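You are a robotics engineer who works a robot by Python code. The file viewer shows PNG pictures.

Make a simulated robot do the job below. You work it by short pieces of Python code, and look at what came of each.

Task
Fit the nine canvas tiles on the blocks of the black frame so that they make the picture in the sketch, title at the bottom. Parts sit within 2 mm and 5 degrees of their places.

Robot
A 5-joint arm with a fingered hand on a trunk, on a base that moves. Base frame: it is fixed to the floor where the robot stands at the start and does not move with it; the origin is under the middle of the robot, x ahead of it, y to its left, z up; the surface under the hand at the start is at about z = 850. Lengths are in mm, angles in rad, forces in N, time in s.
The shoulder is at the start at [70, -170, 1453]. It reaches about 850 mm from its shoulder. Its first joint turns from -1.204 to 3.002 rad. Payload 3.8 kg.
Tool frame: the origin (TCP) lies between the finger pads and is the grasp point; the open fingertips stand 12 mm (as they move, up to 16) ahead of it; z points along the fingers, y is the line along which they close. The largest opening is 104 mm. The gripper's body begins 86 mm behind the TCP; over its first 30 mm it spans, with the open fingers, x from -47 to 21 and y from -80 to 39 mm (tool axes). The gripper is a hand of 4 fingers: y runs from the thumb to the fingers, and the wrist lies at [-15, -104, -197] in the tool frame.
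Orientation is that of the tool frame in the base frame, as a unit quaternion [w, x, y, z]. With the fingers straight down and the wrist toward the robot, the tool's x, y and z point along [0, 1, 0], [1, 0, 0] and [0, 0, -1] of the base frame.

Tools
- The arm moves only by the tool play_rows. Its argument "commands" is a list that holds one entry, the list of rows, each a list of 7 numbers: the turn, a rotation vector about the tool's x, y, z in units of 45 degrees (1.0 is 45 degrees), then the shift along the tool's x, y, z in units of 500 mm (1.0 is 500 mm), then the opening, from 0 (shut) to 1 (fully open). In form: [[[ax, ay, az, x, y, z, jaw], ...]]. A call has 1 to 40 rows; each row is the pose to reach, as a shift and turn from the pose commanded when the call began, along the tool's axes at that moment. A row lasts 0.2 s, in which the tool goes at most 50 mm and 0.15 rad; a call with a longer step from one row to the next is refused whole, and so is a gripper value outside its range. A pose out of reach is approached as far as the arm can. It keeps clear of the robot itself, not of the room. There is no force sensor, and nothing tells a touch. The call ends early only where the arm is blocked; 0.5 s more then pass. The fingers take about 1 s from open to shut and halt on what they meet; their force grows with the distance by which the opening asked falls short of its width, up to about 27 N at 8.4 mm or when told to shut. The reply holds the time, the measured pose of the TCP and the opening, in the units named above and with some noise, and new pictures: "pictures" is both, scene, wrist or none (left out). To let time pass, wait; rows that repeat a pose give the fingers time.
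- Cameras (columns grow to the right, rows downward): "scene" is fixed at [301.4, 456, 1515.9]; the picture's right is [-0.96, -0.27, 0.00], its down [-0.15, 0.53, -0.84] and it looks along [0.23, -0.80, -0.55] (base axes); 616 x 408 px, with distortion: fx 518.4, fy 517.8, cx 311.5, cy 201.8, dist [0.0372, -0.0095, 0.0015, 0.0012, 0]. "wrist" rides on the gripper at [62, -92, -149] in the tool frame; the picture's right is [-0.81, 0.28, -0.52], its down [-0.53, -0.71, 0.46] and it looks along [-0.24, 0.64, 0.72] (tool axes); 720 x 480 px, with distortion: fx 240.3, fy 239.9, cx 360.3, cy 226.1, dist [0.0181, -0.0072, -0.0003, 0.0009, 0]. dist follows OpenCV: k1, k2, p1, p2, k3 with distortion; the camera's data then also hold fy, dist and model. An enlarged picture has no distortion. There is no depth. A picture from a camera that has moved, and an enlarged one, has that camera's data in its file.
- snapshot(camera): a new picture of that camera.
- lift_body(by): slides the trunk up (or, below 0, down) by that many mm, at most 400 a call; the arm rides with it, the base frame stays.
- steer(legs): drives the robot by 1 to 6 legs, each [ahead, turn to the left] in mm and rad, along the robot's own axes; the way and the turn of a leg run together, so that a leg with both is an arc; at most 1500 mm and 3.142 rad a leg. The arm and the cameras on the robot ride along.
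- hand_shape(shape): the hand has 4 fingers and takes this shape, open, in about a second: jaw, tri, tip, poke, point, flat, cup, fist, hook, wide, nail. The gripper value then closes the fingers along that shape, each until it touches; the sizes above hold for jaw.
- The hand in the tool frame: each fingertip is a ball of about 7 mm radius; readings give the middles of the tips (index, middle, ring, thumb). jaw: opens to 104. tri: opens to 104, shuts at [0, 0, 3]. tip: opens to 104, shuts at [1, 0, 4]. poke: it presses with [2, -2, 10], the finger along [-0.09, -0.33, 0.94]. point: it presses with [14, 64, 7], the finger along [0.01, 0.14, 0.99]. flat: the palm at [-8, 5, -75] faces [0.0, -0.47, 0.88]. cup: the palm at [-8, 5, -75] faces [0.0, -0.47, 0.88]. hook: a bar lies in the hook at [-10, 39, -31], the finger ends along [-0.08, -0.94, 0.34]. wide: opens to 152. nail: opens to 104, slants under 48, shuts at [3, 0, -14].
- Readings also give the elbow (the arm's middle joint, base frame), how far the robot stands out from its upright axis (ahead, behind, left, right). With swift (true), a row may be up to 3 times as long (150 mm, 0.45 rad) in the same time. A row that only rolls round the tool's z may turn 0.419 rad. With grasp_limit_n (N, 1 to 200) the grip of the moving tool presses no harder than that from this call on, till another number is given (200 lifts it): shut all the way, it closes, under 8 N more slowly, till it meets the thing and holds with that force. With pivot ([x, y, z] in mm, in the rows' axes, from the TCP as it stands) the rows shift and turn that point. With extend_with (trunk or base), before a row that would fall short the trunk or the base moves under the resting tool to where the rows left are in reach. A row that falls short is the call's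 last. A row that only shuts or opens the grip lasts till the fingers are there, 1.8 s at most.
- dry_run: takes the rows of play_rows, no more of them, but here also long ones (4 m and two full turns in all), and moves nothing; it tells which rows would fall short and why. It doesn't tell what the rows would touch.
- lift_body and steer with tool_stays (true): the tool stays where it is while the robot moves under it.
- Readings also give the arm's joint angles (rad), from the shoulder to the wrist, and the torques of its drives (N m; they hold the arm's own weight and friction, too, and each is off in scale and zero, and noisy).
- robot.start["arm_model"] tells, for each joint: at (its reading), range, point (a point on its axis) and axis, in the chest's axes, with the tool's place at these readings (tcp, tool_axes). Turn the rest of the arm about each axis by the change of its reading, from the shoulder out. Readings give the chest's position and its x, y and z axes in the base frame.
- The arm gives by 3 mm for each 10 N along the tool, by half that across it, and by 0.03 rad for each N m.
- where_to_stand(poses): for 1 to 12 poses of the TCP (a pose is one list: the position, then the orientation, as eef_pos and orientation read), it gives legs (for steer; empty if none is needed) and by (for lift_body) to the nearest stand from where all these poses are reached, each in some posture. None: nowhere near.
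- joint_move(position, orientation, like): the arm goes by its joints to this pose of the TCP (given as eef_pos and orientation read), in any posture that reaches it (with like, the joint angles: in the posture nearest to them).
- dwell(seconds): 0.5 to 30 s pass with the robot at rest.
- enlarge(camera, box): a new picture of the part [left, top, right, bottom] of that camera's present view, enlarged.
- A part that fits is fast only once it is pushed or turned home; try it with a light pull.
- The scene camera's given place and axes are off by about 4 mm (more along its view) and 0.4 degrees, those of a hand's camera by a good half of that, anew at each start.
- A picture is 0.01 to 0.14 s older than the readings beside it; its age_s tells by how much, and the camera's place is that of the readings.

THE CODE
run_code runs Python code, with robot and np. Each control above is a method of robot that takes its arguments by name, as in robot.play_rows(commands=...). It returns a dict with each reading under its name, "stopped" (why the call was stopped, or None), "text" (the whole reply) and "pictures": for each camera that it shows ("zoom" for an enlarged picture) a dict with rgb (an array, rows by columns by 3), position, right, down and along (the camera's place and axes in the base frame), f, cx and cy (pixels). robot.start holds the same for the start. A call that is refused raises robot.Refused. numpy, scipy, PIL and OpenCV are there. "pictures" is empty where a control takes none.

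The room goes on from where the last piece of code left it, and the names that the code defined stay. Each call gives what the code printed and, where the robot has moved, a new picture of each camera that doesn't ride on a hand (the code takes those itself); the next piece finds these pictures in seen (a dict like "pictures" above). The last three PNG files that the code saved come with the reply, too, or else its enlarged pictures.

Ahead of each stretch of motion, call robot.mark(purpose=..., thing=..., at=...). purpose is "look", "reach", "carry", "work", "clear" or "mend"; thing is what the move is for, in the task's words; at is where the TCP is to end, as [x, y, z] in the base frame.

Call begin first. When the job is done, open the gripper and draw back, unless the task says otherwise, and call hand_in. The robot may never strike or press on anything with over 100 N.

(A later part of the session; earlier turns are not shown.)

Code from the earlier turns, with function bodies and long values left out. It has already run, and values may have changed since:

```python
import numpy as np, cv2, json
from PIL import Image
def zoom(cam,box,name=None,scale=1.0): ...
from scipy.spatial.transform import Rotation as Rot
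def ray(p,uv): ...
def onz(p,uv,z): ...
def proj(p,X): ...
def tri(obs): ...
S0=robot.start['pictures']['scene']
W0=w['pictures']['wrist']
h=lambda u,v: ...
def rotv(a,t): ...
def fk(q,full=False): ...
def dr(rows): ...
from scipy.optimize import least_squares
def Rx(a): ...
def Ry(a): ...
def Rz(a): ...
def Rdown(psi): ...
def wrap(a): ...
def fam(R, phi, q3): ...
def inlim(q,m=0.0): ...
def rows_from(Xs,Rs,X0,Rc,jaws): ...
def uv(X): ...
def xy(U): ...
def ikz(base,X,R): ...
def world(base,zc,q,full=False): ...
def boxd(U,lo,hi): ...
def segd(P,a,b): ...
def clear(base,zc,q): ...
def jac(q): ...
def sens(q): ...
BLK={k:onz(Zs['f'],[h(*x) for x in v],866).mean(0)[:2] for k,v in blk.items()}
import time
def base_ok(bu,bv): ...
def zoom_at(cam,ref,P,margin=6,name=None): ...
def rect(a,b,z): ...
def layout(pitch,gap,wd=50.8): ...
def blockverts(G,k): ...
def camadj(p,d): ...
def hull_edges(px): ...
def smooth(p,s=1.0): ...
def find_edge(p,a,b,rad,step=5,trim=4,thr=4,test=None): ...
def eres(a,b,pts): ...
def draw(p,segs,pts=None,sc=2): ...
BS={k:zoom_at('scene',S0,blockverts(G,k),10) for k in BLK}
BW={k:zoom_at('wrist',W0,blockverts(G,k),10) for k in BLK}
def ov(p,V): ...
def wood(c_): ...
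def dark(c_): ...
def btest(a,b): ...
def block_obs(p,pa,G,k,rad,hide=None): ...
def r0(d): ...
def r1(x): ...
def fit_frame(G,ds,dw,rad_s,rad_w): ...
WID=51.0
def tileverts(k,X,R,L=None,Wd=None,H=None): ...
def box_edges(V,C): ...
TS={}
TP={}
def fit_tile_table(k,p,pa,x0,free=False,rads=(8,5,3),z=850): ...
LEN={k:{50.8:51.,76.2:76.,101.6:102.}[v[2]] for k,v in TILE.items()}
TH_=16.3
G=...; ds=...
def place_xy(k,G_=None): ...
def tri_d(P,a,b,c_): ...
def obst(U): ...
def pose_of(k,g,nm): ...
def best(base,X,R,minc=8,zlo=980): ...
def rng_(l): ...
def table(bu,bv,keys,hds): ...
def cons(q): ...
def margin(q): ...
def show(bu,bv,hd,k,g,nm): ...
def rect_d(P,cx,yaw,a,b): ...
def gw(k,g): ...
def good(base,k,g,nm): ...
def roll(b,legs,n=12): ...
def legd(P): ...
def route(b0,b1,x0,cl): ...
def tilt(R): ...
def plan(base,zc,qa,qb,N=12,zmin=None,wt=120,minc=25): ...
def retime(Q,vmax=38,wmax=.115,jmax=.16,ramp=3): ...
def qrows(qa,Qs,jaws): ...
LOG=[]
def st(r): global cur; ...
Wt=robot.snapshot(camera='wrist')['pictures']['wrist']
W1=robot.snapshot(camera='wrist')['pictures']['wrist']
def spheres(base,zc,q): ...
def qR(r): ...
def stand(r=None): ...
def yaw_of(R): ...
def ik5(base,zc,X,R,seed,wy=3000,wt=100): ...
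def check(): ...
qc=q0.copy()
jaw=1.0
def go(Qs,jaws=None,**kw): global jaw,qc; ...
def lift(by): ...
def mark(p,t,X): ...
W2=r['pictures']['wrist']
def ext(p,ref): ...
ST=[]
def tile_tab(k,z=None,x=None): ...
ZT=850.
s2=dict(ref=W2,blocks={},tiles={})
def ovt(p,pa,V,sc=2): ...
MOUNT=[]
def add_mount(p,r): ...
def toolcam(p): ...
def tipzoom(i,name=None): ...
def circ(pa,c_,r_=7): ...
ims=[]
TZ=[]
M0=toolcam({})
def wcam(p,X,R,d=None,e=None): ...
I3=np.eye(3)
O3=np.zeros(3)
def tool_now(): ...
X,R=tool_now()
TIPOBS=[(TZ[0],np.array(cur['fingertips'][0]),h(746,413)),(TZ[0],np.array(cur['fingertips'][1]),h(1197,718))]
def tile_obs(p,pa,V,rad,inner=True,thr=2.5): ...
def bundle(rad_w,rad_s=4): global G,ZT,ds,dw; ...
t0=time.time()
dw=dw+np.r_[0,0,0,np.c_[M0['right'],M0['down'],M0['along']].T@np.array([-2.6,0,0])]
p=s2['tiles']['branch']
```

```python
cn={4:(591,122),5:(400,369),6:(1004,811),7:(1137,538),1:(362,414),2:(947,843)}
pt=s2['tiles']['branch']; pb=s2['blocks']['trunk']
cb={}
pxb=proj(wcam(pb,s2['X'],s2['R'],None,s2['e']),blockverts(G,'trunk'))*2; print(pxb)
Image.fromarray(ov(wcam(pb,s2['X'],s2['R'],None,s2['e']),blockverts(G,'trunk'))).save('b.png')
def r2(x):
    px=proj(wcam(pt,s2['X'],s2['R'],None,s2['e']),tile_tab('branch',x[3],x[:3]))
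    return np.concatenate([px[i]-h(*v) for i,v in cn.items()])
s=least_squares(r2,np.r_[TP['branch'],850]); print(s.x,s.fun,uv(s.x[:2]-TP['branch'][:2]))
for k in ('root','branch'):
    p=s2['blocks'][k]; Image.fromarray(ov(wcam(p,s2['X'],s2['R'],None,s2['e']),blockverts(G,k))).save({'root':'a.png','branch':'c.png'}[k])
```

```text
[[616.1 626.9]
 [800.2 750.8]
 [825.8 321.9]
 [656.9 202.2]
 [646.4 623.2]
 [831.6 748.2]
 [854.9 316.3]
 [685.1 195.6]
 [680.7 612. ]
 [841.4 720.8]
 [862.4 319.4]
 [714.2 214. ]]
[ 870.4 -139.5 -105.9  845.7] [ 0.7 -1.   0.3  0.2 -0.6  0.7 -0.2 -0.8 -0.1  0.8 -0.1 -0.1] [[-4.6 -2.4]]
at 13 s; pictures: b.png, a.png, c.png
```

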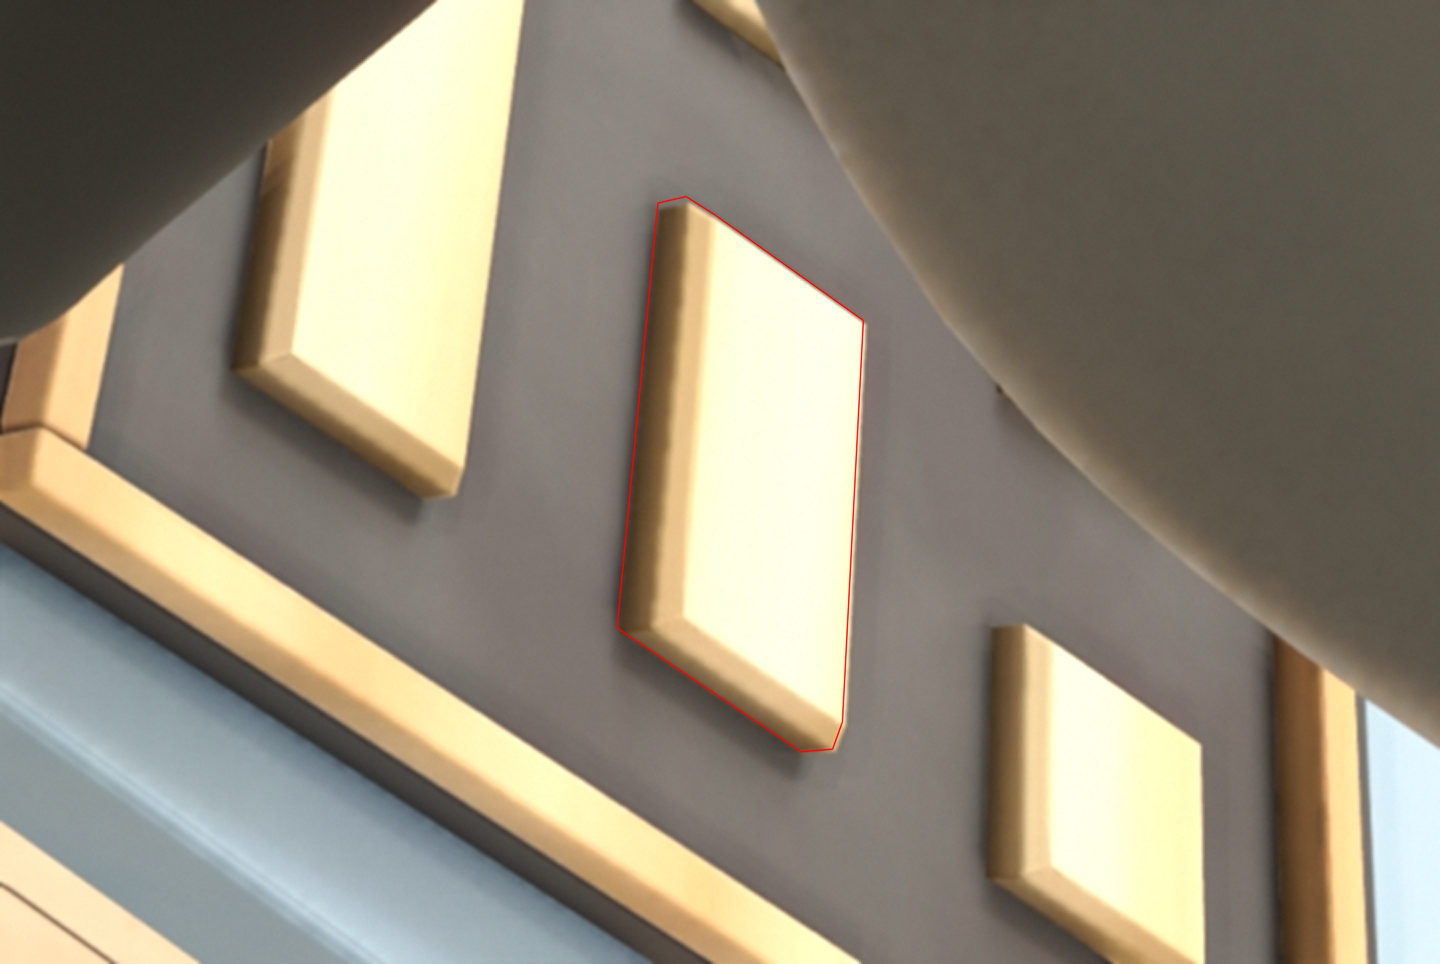

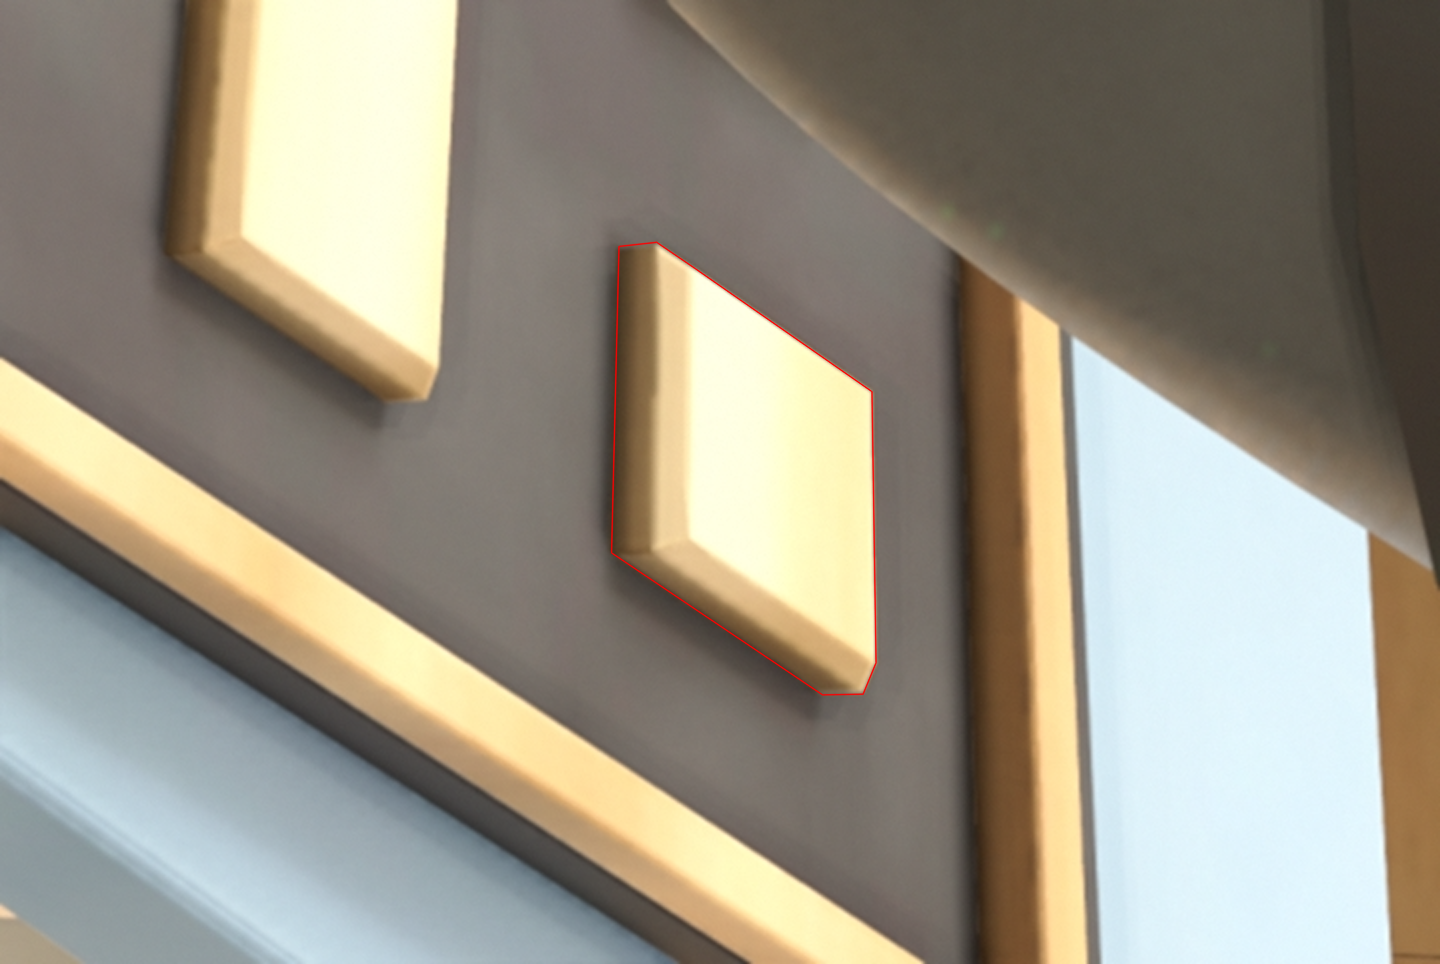

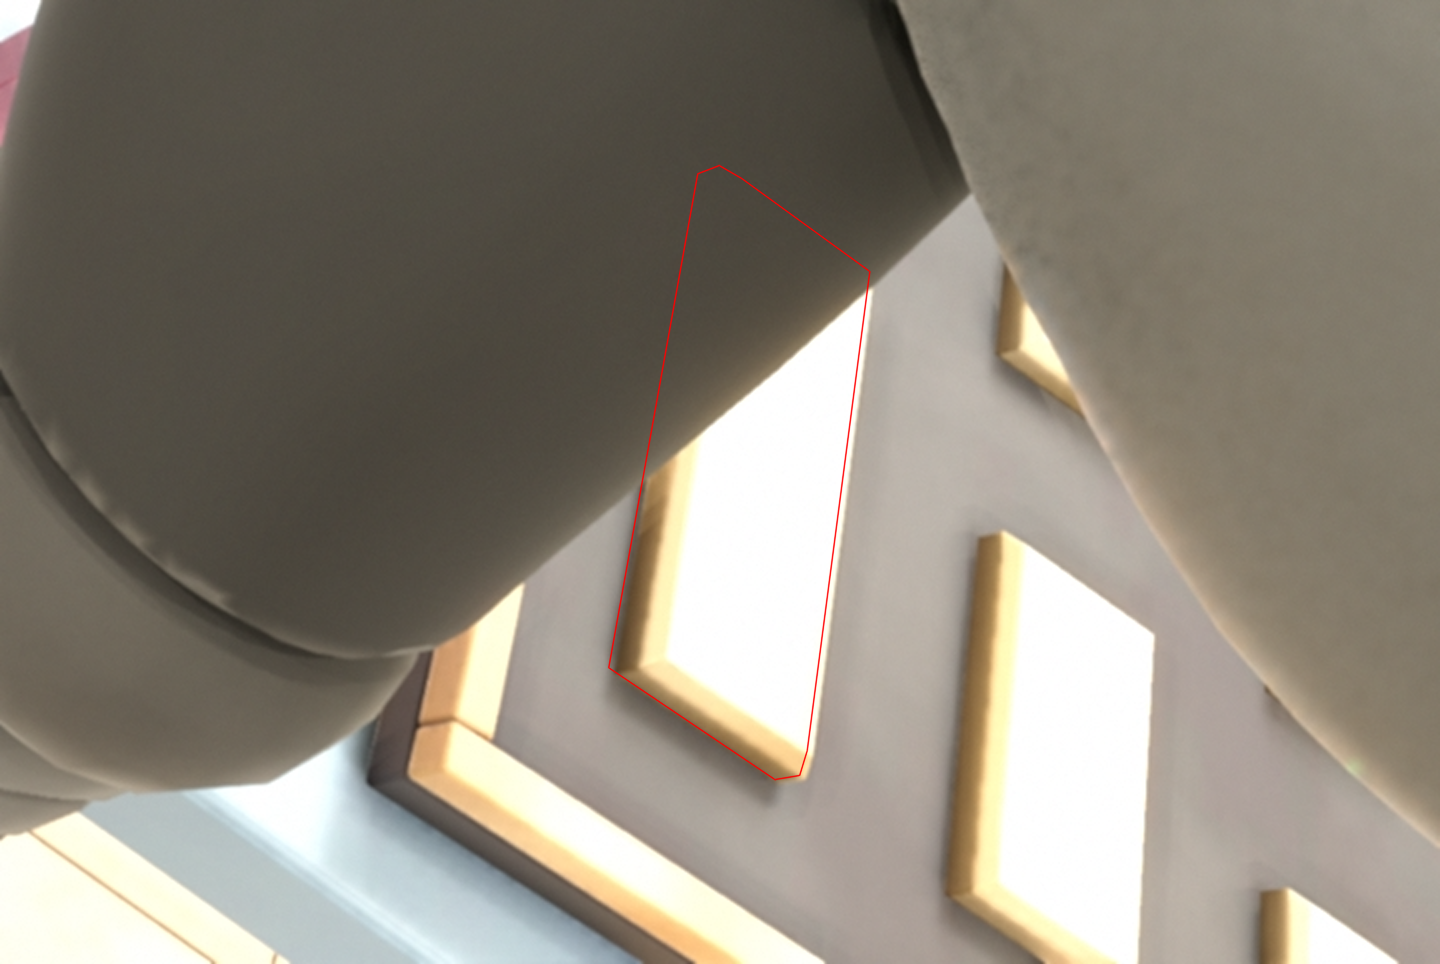

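```python
SC=1.0; FS=np.zeros(6)  # model scale; focal and centre errors of scene and wrist
def blockverts(G,k,sc=None):
    fx,fy,fyaw,zp,bh,ch,cv_,mg,pitch,gap=G
    a=25.4-mg;b=LEN[k]/2-mg
    V=np.vstack([rect(a,b,0),rect(a,b,bh-cv_),rect(a-ch,b-ch,bh)])
    V[:,:2]+=layout(pitch,gap)[k]
    return (V*(SC if sc is None else sc))@Rz(np.radians(fyaw)).T+[fx,fy,zp]
def tileverts(k,X,R,L=None,Wd=None,H=None,sc=None):
    a=(Wd or WID)/2;b=(L or LEN[k])/2
    return (np.vstack([rect(a,b,0),rect(a,b,H or TH_)])*(SC if sc is None else sc))@R.T+X
def tile_tab(k,z=None,x=None,sc=None):
    x=TP[k] if x is None else x
    return tileverts(k,np.r_[x[:2],ZT if z is None else z],Rz(np.radians(x[2])),sc=sc)
def foc(p,f3):
    o=dict(p); o['f']=p['f']*(1+f3[0]); o['fy']=p.get('fy',p['f'])*(1+f3[0]+f3[1]); return o
def scam(p,d=None,fs=None): return foc(camadj(p,ds if d is None else d),(FS if fs is None else fs)[:3])
def wcam(p,X,R,d=None,e=None,fs=None):
    m=camadj(M0,dw if d is None else d)
    if e is not None: R=Rot.from_rotvec(e[:3]).as_matrix()@R; X=X+e[3:]
    o=foc(p,(FS if fs is None else fs)[3:]); o['position']=X+R@m['position']
    for k_ in ('right','down','along'): o[k_]=R@m[k_]
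    return o
from scipy.sparse import lil_matrix
def bundle(rad_w,rad_s=4,corners=(),soft=1.5,nfev=12):
    global G,ds,dw,ZT,SC,FS
    keys=list(TP); O=[]
    for k in BLK: O.append((-1,'b',k,BS[k],block_obs(BS[k],scam(BS[k]),G,k,rad_s)))
    for k in TP: O.append((-1,'t',k,TS[k],tile_obs(TS[k],scam(TS[k]),tile_tab(k),rad_s,False)))
    for n,s in enumerate(ST):
        for k,p in s['blocks'].items(): O.append((n,'b',k,p,block_obs(p,wcam(p,s['X'],s['R'],None,s['e']),G,k,rad_w)))
        for k,p in s['tiles'].items():
            if not corners: O.append((n,'t',k,p,tile_obs(p,wcam(p,s['X'],s['R'],None,s['e']),tile_tab(k),rad_w)))
    O2=[]
    for n,t_,k,p,o in O:
        if not o: continue
        o=[(i,j,pts[np.unique(np.linspace(0,len(pts)-1,6).astype(int))]) for i,j,pts in o]
        O2.append((n,t_,k,{a:b for a,b in p.items() if a not in('rgb','_s')},np.concatenate([[i]*len(q_) for i,j,q_ in o]),np.concatenate([[j]*len(q_) for i,j,q_ in o]),np.vstack([q_ for i,j,q_ in o])))
    def res(x):
        G_=G.copy(); G_[:4]=x[:4]; zt=x[4]; ds_=x[5:11]; dw_=x[11:17]; tp=x[17:44].reshape(9,3); sc=x[44]; fs=x[45:51]; E=x[51:].reshape(-1,6); r=[]
        base_={-1:camadj(S0,ds_)}
        for n,s in enumerate(ST): base_[n]=wcam(M0|{'f':1},s['X'],s['R'],dw_,E[n])
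        for n,t_,k,p,I_,J_,pts in O2:
            pa=ext(foc(p,fs[:3] if n<0 else fs[3:]),base_[n])
            px=proj(pa,blockverts(G_,k,sc) if t_=='b' else tile_tab(k,zt,tp[keys.index(k)],sc))
            t=px[J_]-px[I_]; d=pts-px[I_]; e=(d[:,0]*t[:,1]-d[:,1]*t[:,0])/np.linalg.norm(t,axis=1)/soft
            r.append(np.sign(e)*np.sqrt(np.log1p(e*e))*soft/1.5)
        n0=sum(len(a) for a in r)
        for n,k,p,cn in corners:
            px=proj(ext(foc(p,fs[3:]),base_[n]),tile_tab(k,zt,tp[keys.index(k)],sc)); r+= [(px[i]-h(*v))*2 for i,v in cn.items()]
        r.append(ds_/np.array([.007]*3+[4,4,8])); r.append(dw_/np.array([.004]*3+[2.5]*3))
        r.append((E/np.array([.002]*3+[.8]*3)).ravel()); r.append([(zt-850)/4,(G_[3]-zt-8)/.5,(sc-1)/.02]); r.append(fs/np.array([.005,.001,1,.005,.001,1]))
        for p,c_,o in TIPOBS:
            pa=wcam(p,O3,I3,dw_,None,fs); r.append((proj(pa,c_)[0]-o)*np.linalg.norm(c_-pa['position'])/p['f']/.8)
        res.n0=n0
        return np.concatenate(r)
    x0=np.r_[G[:4],ZT,ds,dw,np.ravel([TP[k] for k in keys]),SC,FS,np.ravel([s['e'] for s in ST])]
    s_=least_squares(res,x0,x_scale='jac',max_nfev=nfev); x=s_.x
    G=G.copy(); G[:4]=x[:4]; ZT=x[4]; ds=x[5:11]; dw=x[11:17]; SC=x[44]; FS=x[45:51]
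    for i,k in enumerate(keys): TP[k]=x[17+3*i:20+3*i]
    for n,s in enumerate(ST): s['e']=x[51+6*n:57+6*n]
    print('n',res.n0,'cost',round(s_.cost,1),'med px',round(np.median(abs(s_.fun[:res.n0]))*1.5,2),'G',np.round(G[:4],2).tolist(),'ZT',round(ZT,2),'SC',round(SC,4),'FS',np.round(FS,4).tolist(),'\n  ds',np.round(ds,4).tolist(),'dw',np.round(dw,4).tolist())
    print('  e',[np.round(s['e']*[1e3,1e3,1e3,1,1,1],1).tolist() for s in ST])
t0=time.time()
bundle(10,4,[(1,'branch',pt,cn)],soft=5); bundle(6,4,soft=2); bundle(4)
print(time.time()-t0,TP['branch'],TP['hill'])
Image.fromarray(ovt(pt,wcam(pt,s2['X'],s2['R'],None,s2['e']),tile_tab('branch'))).save('a.png')
```

```text
n 825 cost 88.3 med px 0.3 G [580.7, -182.74, -12.9, 859.54] ZT 850.13 SC 0.993 FS [-0.0007, 0.0009, 0.0, 0.0023, -0.0004, 0.0] 
  ds [-0.0076, 0.0022, 0.0008, 1.9533, -1.5358, 3.7876] dw [0.0021, -0.0001, -0.0002, -0.537, 2.0195, -0.2465]
  e [[-1.3, 1.7, -0.7, -0.1, 0.2, -0.9], [-2.6, -1.1, 1.2, 0.1, -0.1, 0.8]]
n 905 cost 72.9 med px 0.29 G [580.97, -182.36, -12.84, 859.59] ZT 850.48 SC 0.9942 FS [-0.0018, 0.0007, -0.0, 0.0014, -0.0003, 0.0] 
  ds [-0.0076, 0.0015, 0.0004, 2.3707, -1.7215, 3.2953] dw [0.0012, -0.0004, -0.0011, -0.5035, 1.7856, 0.0514]
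  e [[-0.7, 0.5, -0.3, -0.1, 0.3, -0.4], [-1.0, -0.6, 0.9, 0.2, -0.2, 0.3]]
n 921 cost 66.7 med px 0.28 G [581.02, -182.35, -12.84, 859.57] ZT 850.51 SC 0.9942 FS [-0.002, 0.0007, 0.0, 0.0017, -0.0003, -0.0] 
  ds [-0.0076, 0.0014, 0.0004, 2.3822, -1.6865, 3.4482] dw [0.0012, -0.0005, -0.0012, -0.5058, 1.7826, 0.0065]
  e [[-0.7, 0.4, -0.3, -0.1, 0.3, -0.4], [-0.8, -0.6, 0.8, 0.2, -0.2, 0.3]]
15.656952857971191 [ 871.6 -137.9 -106. ] [ 772.  -115.7   -7.3]
at 13 s; pictures: a.png
```

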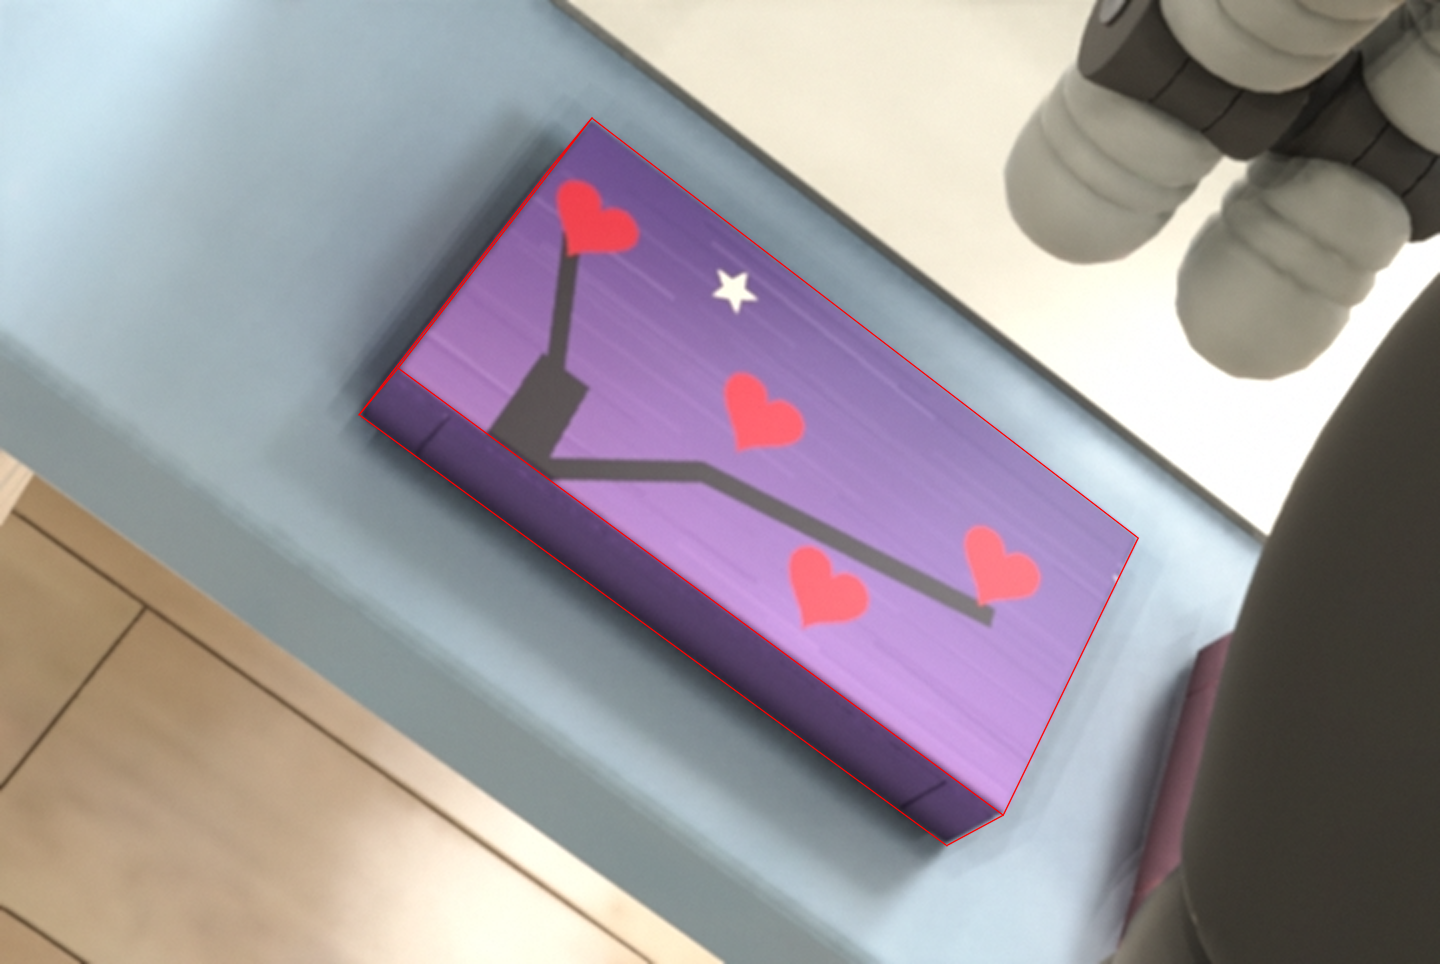

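```python
NAME={'branch':'canvas tile with the branches and hearts','cloud':'canvas tile with the star and cloud','moon':'canvas tile with the moon','trunk':'canvas tile with the tree trunk and heart','birds':'canvas tile with the two birds','hill':'canvas tile with the hills','root':'canvas tile with the foot of the tree','reeds':'canvas tile with the reeds','refl':'canvas tile with the reflection on the water'}
def grasp_pose(k,g,depth=5.5,off=(0,0)):
    R=Rdown(np.radians(TP[k][2]+g)); return np.array([TP[k][0],TP[k][1],ZT+16.2-depth+4])+R@np.array([off[0],off[1],0]),R
def solve(X,R,near=None,b=None):
    b=stand()[0] if b is None else b
    S_=[(q,z) for q,z in ikz(b,X,R) if 950<z<1500 and inlim(q,.03) and clear(b,z,q)>5]
    if near is not None: S_.sort(key=lambda s:abs(s[0]-near).sum())
    return S_[0]
b,zc=stand(); Xg,Rg=grasp_pose('branch',0); qg,zg=solve(Xg,Rg); print(Xg,qg,zg,zc)
qh=ik5(b,zg,Xg+[0,0,30],Rg,qg); print('hover tilt',tilt(world(b,zg,qh)[1]),clear(b,zg,qh))
Q=plan(b,zg,qc,qh,N=8,zmin=lambda X,R,t:Xg[2]+30+35*(1-t)**.5,minc=15); Qs=retime(Q,vmax=30)
for q in Qs:
    X,R=world(b,zg,q); print(uv(X)[0],round(tilt(R)),round(clear(b,zg,q)))
print('while lowering',clear(b,zg,qc))
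```

```text
[ 871.6 -137.9  865.2] [ 0.3  0.7  0.   0.9  0.  -1.4  1.6] 1385.6869607916778 1452.7
hover tilt 2.089250897209746 23.72349200619432
[886.  192.4 958.8] 1 73
[886.5 177.8 950.6] 0 70
[886.5 155.8 938.5] 1 55
[885.5 133.9 926. ] 1 37
[882.8 113.  912.2] 2 28
[879.5 100.7 901.3] 2 25
[877.3  95.4 895.2] 2 24
while lowering 74.57242414661334
at 13 s; pictures: none, as the robot has not moved
```

```python
mark('reach',NAME['branch'],Xg)
lift(zg-zc)
r=go(Qs,list(np.linspace(jaw,0.62,len(Qs))),pictures='wrist')
W3=r['pictures']['wrist']; Image.fromarray(W3['rgb']).resize((1440,960),Image.LANCZOS).save('a.png')
X,R=tool_now(); s3=dict(X=X,R=R,e=np.zeros(6),blocks={},tiles={})
s3['tiles']['branch']=p=zoom_at('wrist',wcam(W3,X,R),tile_tab('branch'),10)
Image.fromarray(ovt(p,wcam(p,X,R),tile_tab('branch'))).save('b.png')
```

```text
t 13.9 stopped None | eef [906.7, -39.1, 963.4] [-0.008, 0.997, -0.079, 0.002] gap 69.7 
  q [0.262, 0.654, 0.0, 1.468, 0.0, -1.803, 1.593] base [432.4, 445.2, 0.06] chest [432.3, 447.8, 1386.1] 
  tips [[7.1, 40.7, 4.5], [-8.8, 42.1, 4.9], [-25.0, -6.3, -55.8], [-0.1, -41.3, 2.7]] tau [8.47, 10.33, -0.52, 4.82, 0.11, -0.14, 0.19]
  eef-cmd [ 1.1 -0.8 -0. ] deg [0.02, 0.11, 0.29] | eef-fk(q) [ 0.6 -1.1  1.3] | dq mrad [-1. -1. -2.  6. -2.]
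t 15.7 stopped None | eef [872.2, -136.6, 893.8] [0.014, 0.99, -0.139, -0.009] gap 64.4 
  q [0.286, 0.709, 0.0, 1.037, 0.0, -1.48, 1.641] base [432.4, 445.2, 0.06] chest [432.5, 447.6, 1386.1] 
  tips [[8.0, 37.8, 4.6], [-8.8, 39.0, 3.4], [-25.0, -6.3, -55.8], [0.5, -40.5, 2.5]] tau [7.96, 13.13, -0.57, 4.41, 0.1, -0.1, 0.2]
  eef-cmd [ 1.8  0.4 -1.8] deg [0.28, 0.07, 0.02] | eef-fk(q) [ 1.6 -0.1 -0.6] | dq mrad [ 2. -2. -5.  3. -3.]
at 16 s; pictures: scene, a.png, b.png
```

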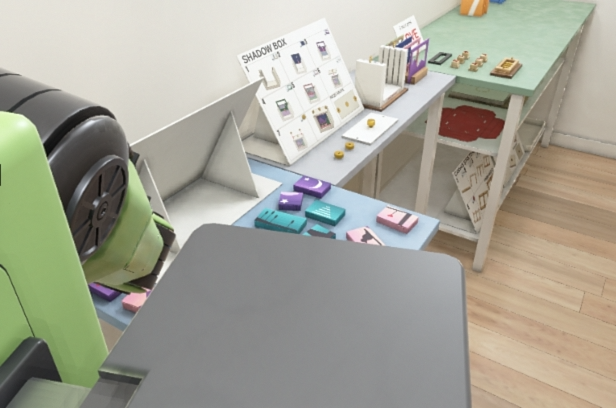

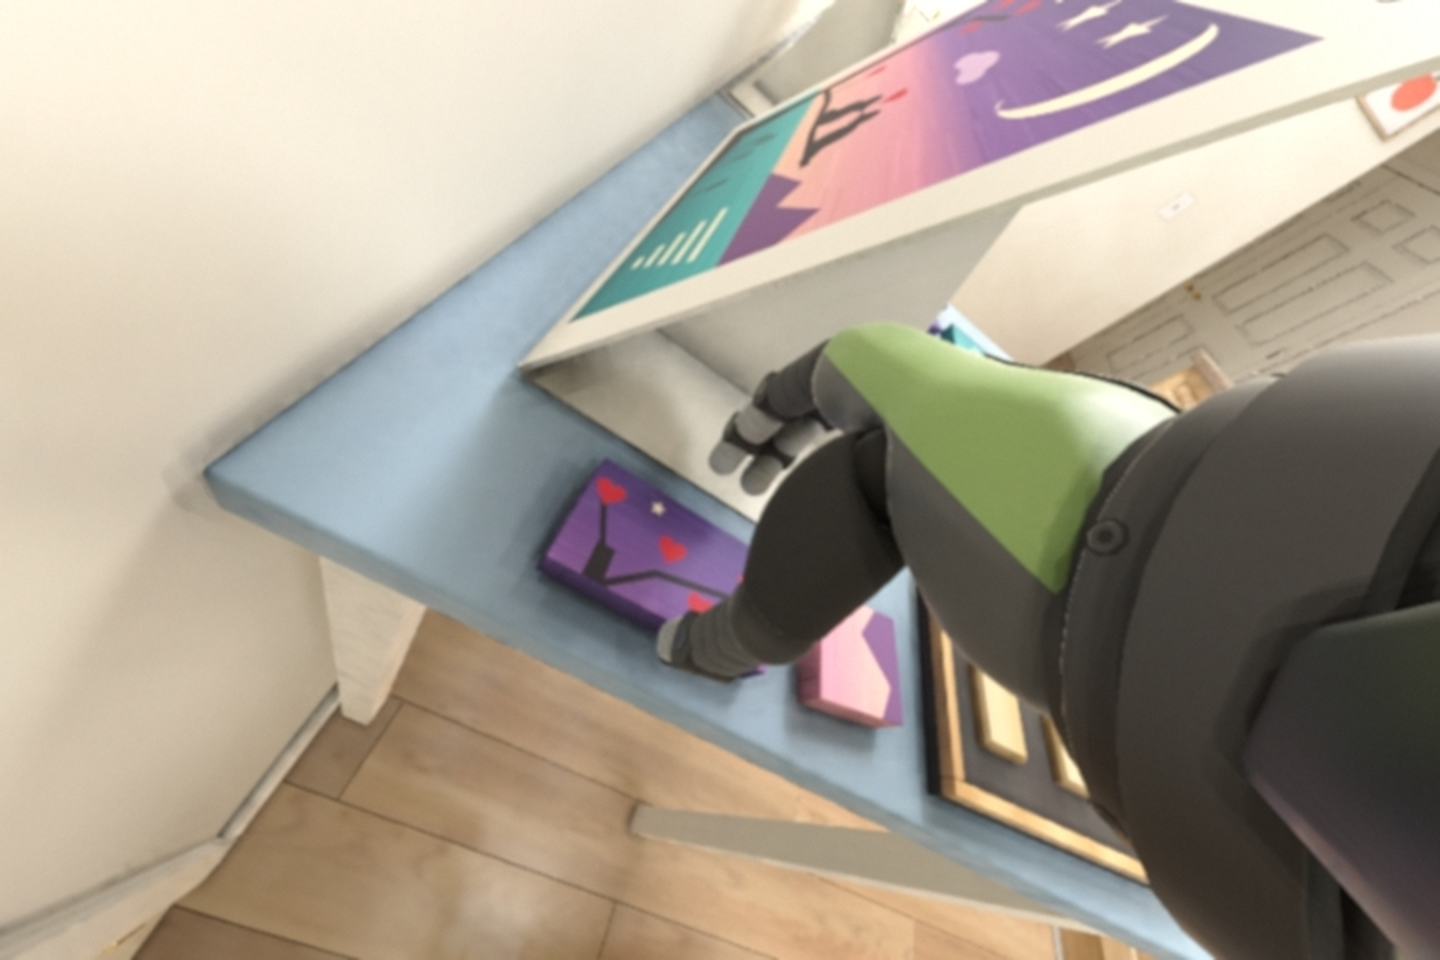

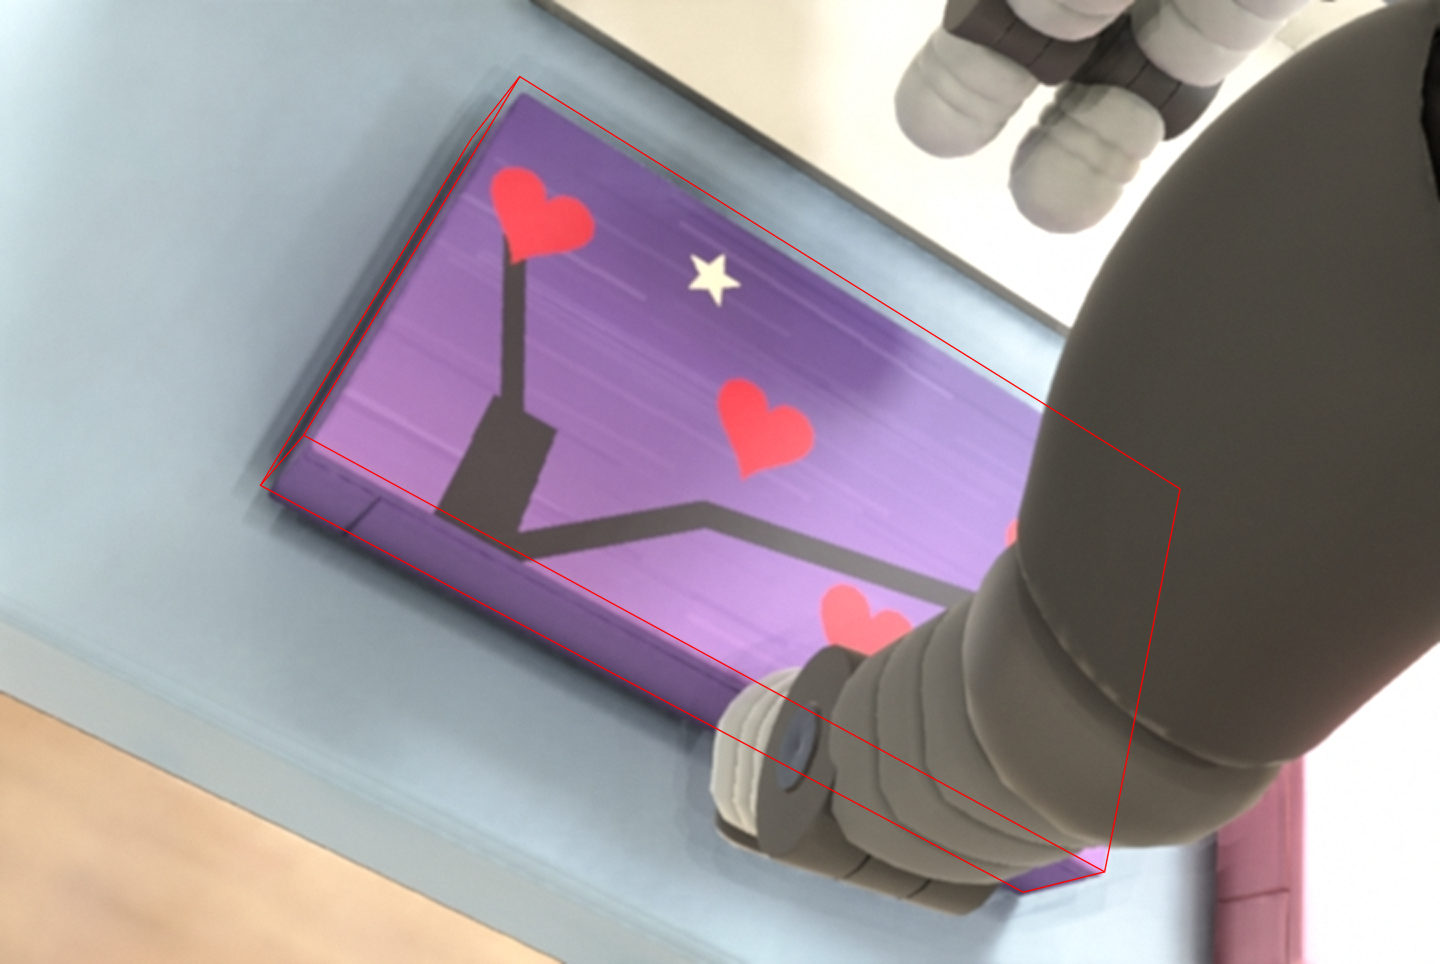

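```python
s3['tiles']['hill']=zoom_at('wrist',wcam(W3,X,R),tile_tab('hill'),10)
s3['blocks']['branch']=zoom_at('wrist',wcam(W3,X,R),blockverts(G,'branch'),10)
ST.append(s3)
def fit_tile6(p,pa,k,X0,R0_,rads=(12,6,3),prior=None,dims=None,free_dims=False,show=None):
    """6-dof fit of tile k in picture p with camera pa; prior = sigmas (turn 3, shift 3) in the frame of pa"""
    x=np.zeros(9); d0=np.array(dims if dims is not None else [LEN[k],WID,TH_])*SC
    sg=np.r_[prior if prior is not None else [.1]*3+[10]*3,[1.,1.,.5] if free_dims else [1e-3]*3]
    def VV(x): return tileverts(k,X0+x[3:6],Rot.from_rotvec(x[:3]).as_matrix()@R0_,*(d0+x[6:]),sc=1)
    for rad in rads:
        obs=tile_obs(p,pa,VV(x),rad)
        def res(y):
            px=proj(pa,VV(y)); e=np.concatenate([eres(px[i],px[j],pts) for i,j,pts in obs])/(rad/4+.25)
            return np.r_[np.sign(e)*np.sqrt(np.log1p(e*e))*.6,y/sg]
        s=least_squares(res,x,x_scale=[.01]*3+[1]*6); x=s.x
    px=proj(pa,VV(x)); e=np.concatenate([eres(px[i],px[j],pts) for i,j,pts in obs])
    if show: Image.fromarray(draw(p,[(px[i],px[j]) for i,j in box_edges(VV(x),pa['position'])],np.vstack([o[2] for o in obs]))).save(show)
    return X0+x[3:6],Rot.from_rotvec(x[:3]).as_matrix()@R0_,d0+x[6:],(len(e),int((abs(e)<1).sum()),round(float(np.median(abs(e))),2))
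for n,k,nm in ((1,'branch',None),(2,'branch','a.png'),(2,'hill','b.png')):
    s=ST[n]; p=s['tiles'][k]; pa=wcam(p,s['X'],s['R'],None,s['e'])
    o=fit_tile6(p,pa,k,np.r_[TP[k][:2],ZT],Rz(np.radians(TP[k][2])),prior=[.002,.002,.02,3,3,.2],free_dims=True,show=nm)
    print(n,k,o[0]-np.r_[TP[k][:2],ZT],np.round(o[2],2).tolist(),o[3])
for k in TP:
    p=TS[k]; o=fit_tile6(p,scam(p),k,np.r_[TP[k][:2],ZT],Rz(np.radians(TP[k][2])),rads=(5,3),prior=[.001,.001,.02,3,3,.1],free_dims=True)
    print(k,np.round(o[2],2).tolist(),o[3])
```

```text
1 branch [ 0.2  0.4 -0. ] [101.15, 50.4, 16.92] (308, 300, 0.21)
2 branch [ 0.8  2.1 -0. ] [98.76, 49.5, 18.16] (261, 237, 0.34)
2 hill [ 1.   1.1 -0. ] [49.97, 49.84, 16.23] (208, 203, 0.19)
moon [75.32, 50.43, 16.6] (313, 309, 0.19)
cloud [50.52, 50.11, 16.95] (255, 238, 0.22)
refl [75.33, 50.41, 16.59] (319, 317, 0.1)
reeds [101.38, 50.56, 16.5] (365, 365, 0.1)
root [50.27, 50.31, 16.71] (276, 264, 0.21)
trunk [75.53, 50.46, 16.12] (300, 268, 0.17)
birds [101.25, 50.61, 16.37] (291, 285, 0.34)
branch [101.55, 50.46, 16.44] (330, 329, 0.13)
hill [50.43, 50.63, 16.44] (295, 243, 0.43)
at 16 s; pictures: a.png, b.png
```

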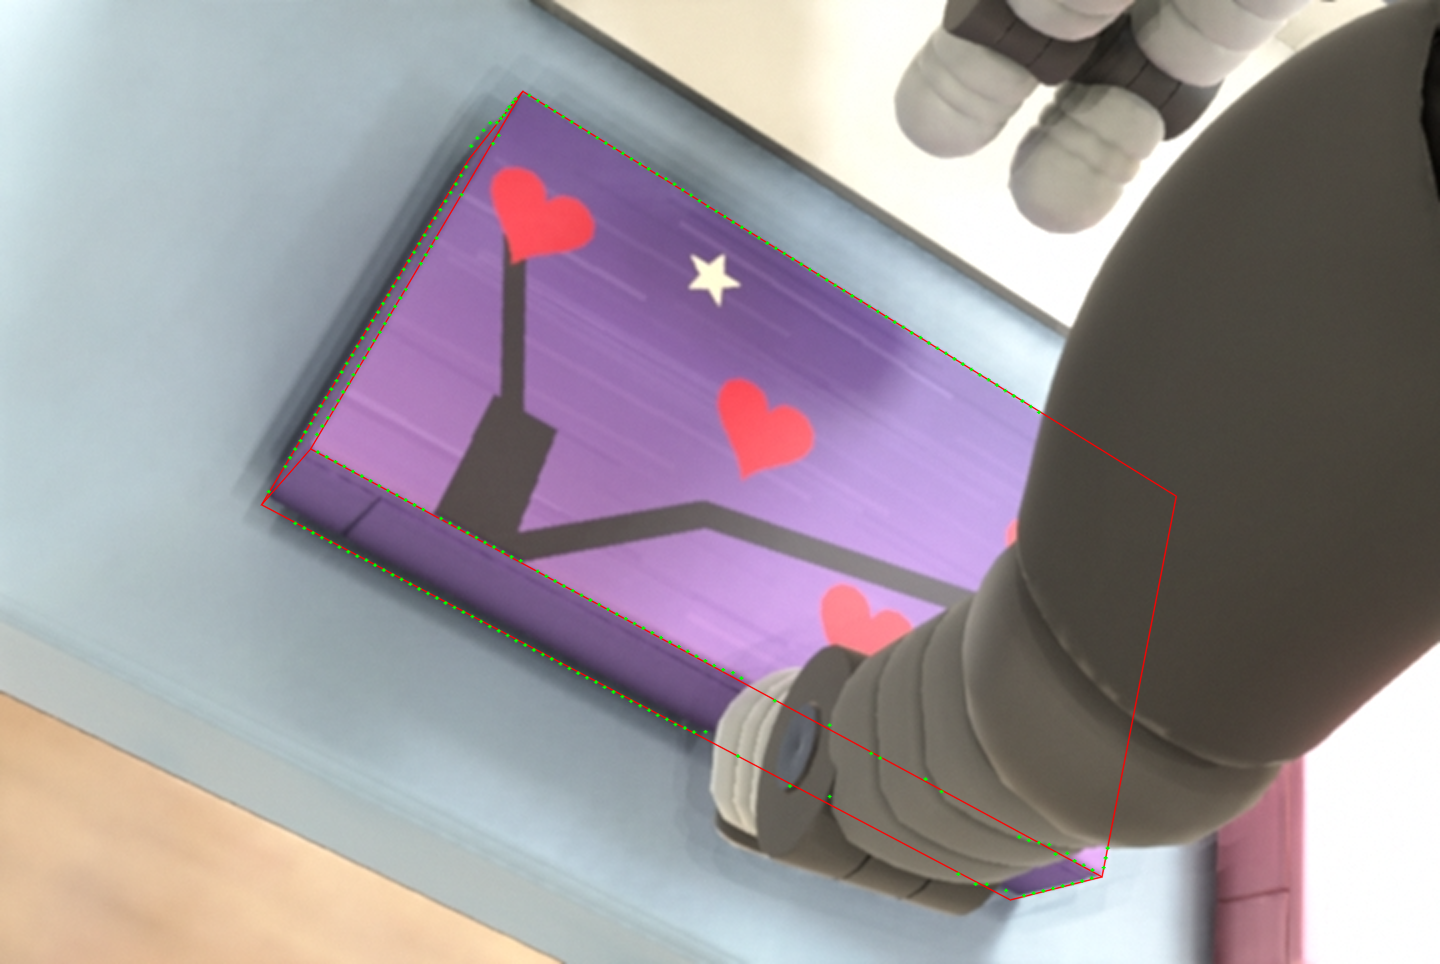

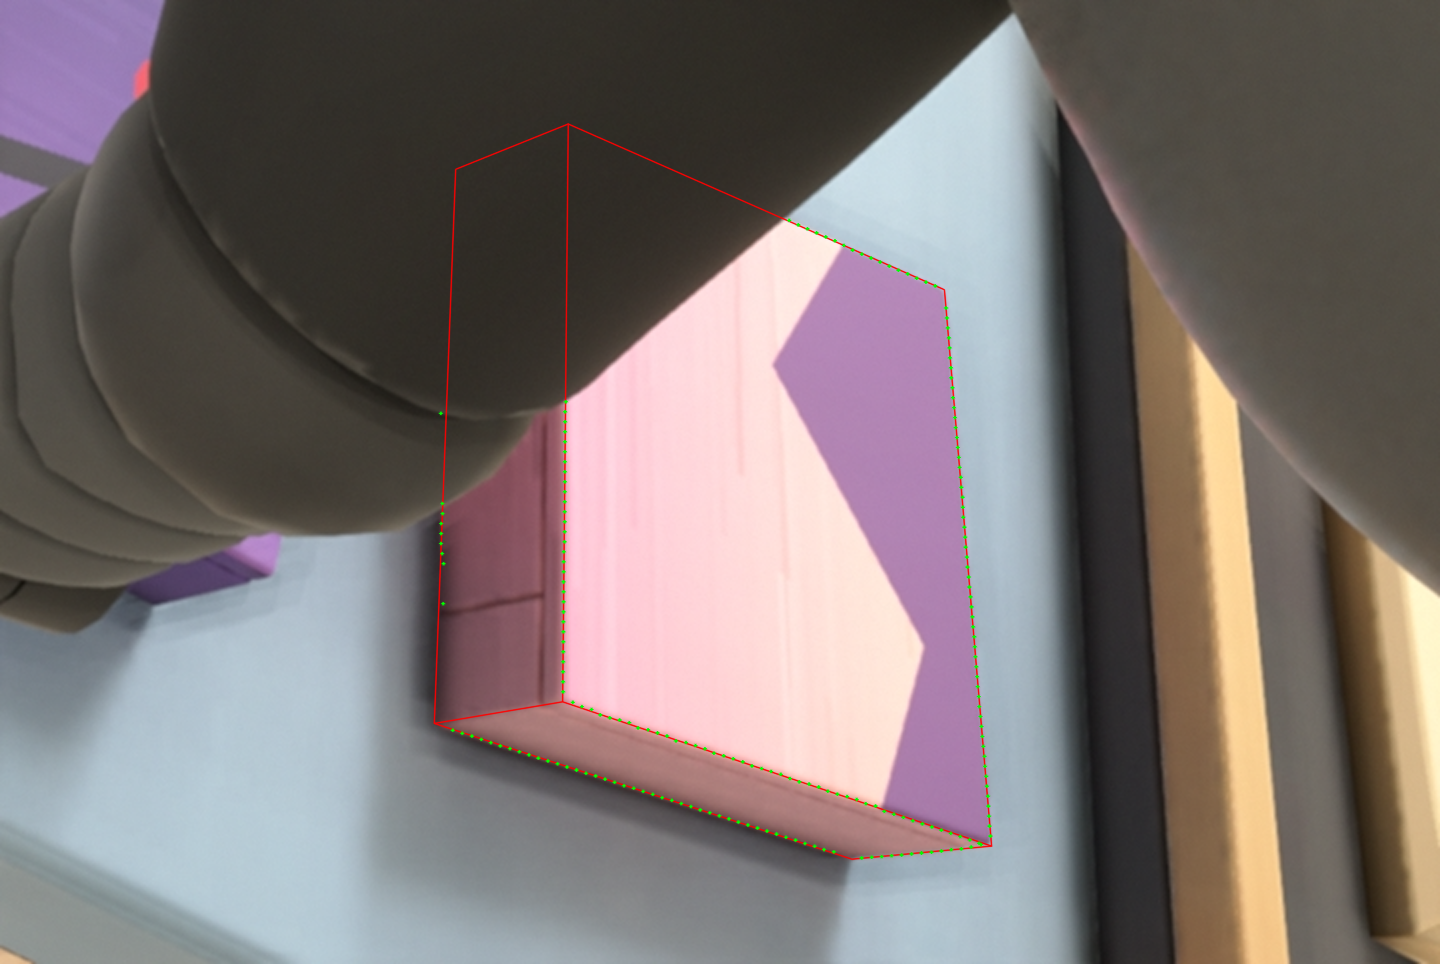

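```python
def line(b,zc,X1,R1,fr,seed=None):
    """postures along the straight way from the commanded pose to X1,R1 at the fractions fr"""
    X0,R0_=world(b,zc,qc); out=[]; q=qc
    y0,y1=yaw_of(R0_),yaw_of(R1); Rt=Rz(-y1)@R1
    for f_ in fr:
        f3=np.broadcast_to(f_,3)
        q=ik5(b,zc,X0+(X1-X0)*f3,Rz(y0+wrap(y1-y0)*f3[0])@Rt,q); out.append(q)
    return out
b,zc=stand()
Qs=line(b,zc,Xg,Rg,[.25,.6,.88,1]); print([round(tilt(world(b,zc,q)[1]),1) for q in Qs])
r=go(Qs+[Qs[-1]],[jaw]*4+[0],grasp_limit_n=12,pictures='wrist')
W4=r['pictures']['wrist']; X,R=tool_now()
p=zoom_at('wrist',wcam(W4,X,R),tile_tab('branch'),12); PH=p
Image.fromarray(ovt(p,wcam(p,X,R),tile_tab('branch'))).save('a.png')
def tips_img(name,idx=(0,1,3)):
    tp=np.array(cur['fingertips'])[list(idx)]
    p=zoom_at('wrist',wcam(W2,O3,I3),np.vstack([tp+d for d in np.vstack([np.eye(3),-np.eye(3)])*10]),4); pa=wcam(p,O3,I3); segs=[]
    for t_ in tp:
        cc=circ(pa,t_); segs+=list(zip(cc[:-1],cc[1:]))
    Image.fromarray(draw(p,segs)).save(name); return p
pt_=tips_img('b.png')
```

```text
[np.float64(1.5), np.float64(0.8), np.float64(0.1), np.float64(0.2)]
t 18.1 stopped None | eef [873.3, -138.9, 864.0] [-0.003, 0.99, -0.138, 0.001] gap 47.0 
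  q [0.319, 0.679, 0.0, 0.901, 0.0, -1.356, 1.642] base [432.4, 445.2, 0.06] chest [432.6, 447.6, 1386.1] 
  tips [[9.2, 30.8, 4.2], [-9.0, 30.2, 4.0], [-25.9, -6.3, -56.5], [0.3, -31.9, 2.9]] tau [8.72, 12.3, -0.5, 4.02, 0.08, -0.1, 0.14]
  eef-cmd [ 1.7 -0.9 -1.2] deg [0.19, -0.07, 0.14] | eef-fk(q) [ 1.7 -1.6  0.3] | dq mrad [ 1. -2. -4.  4. -2.]
at 18 s; pictures: scene, a.png, b.png
```

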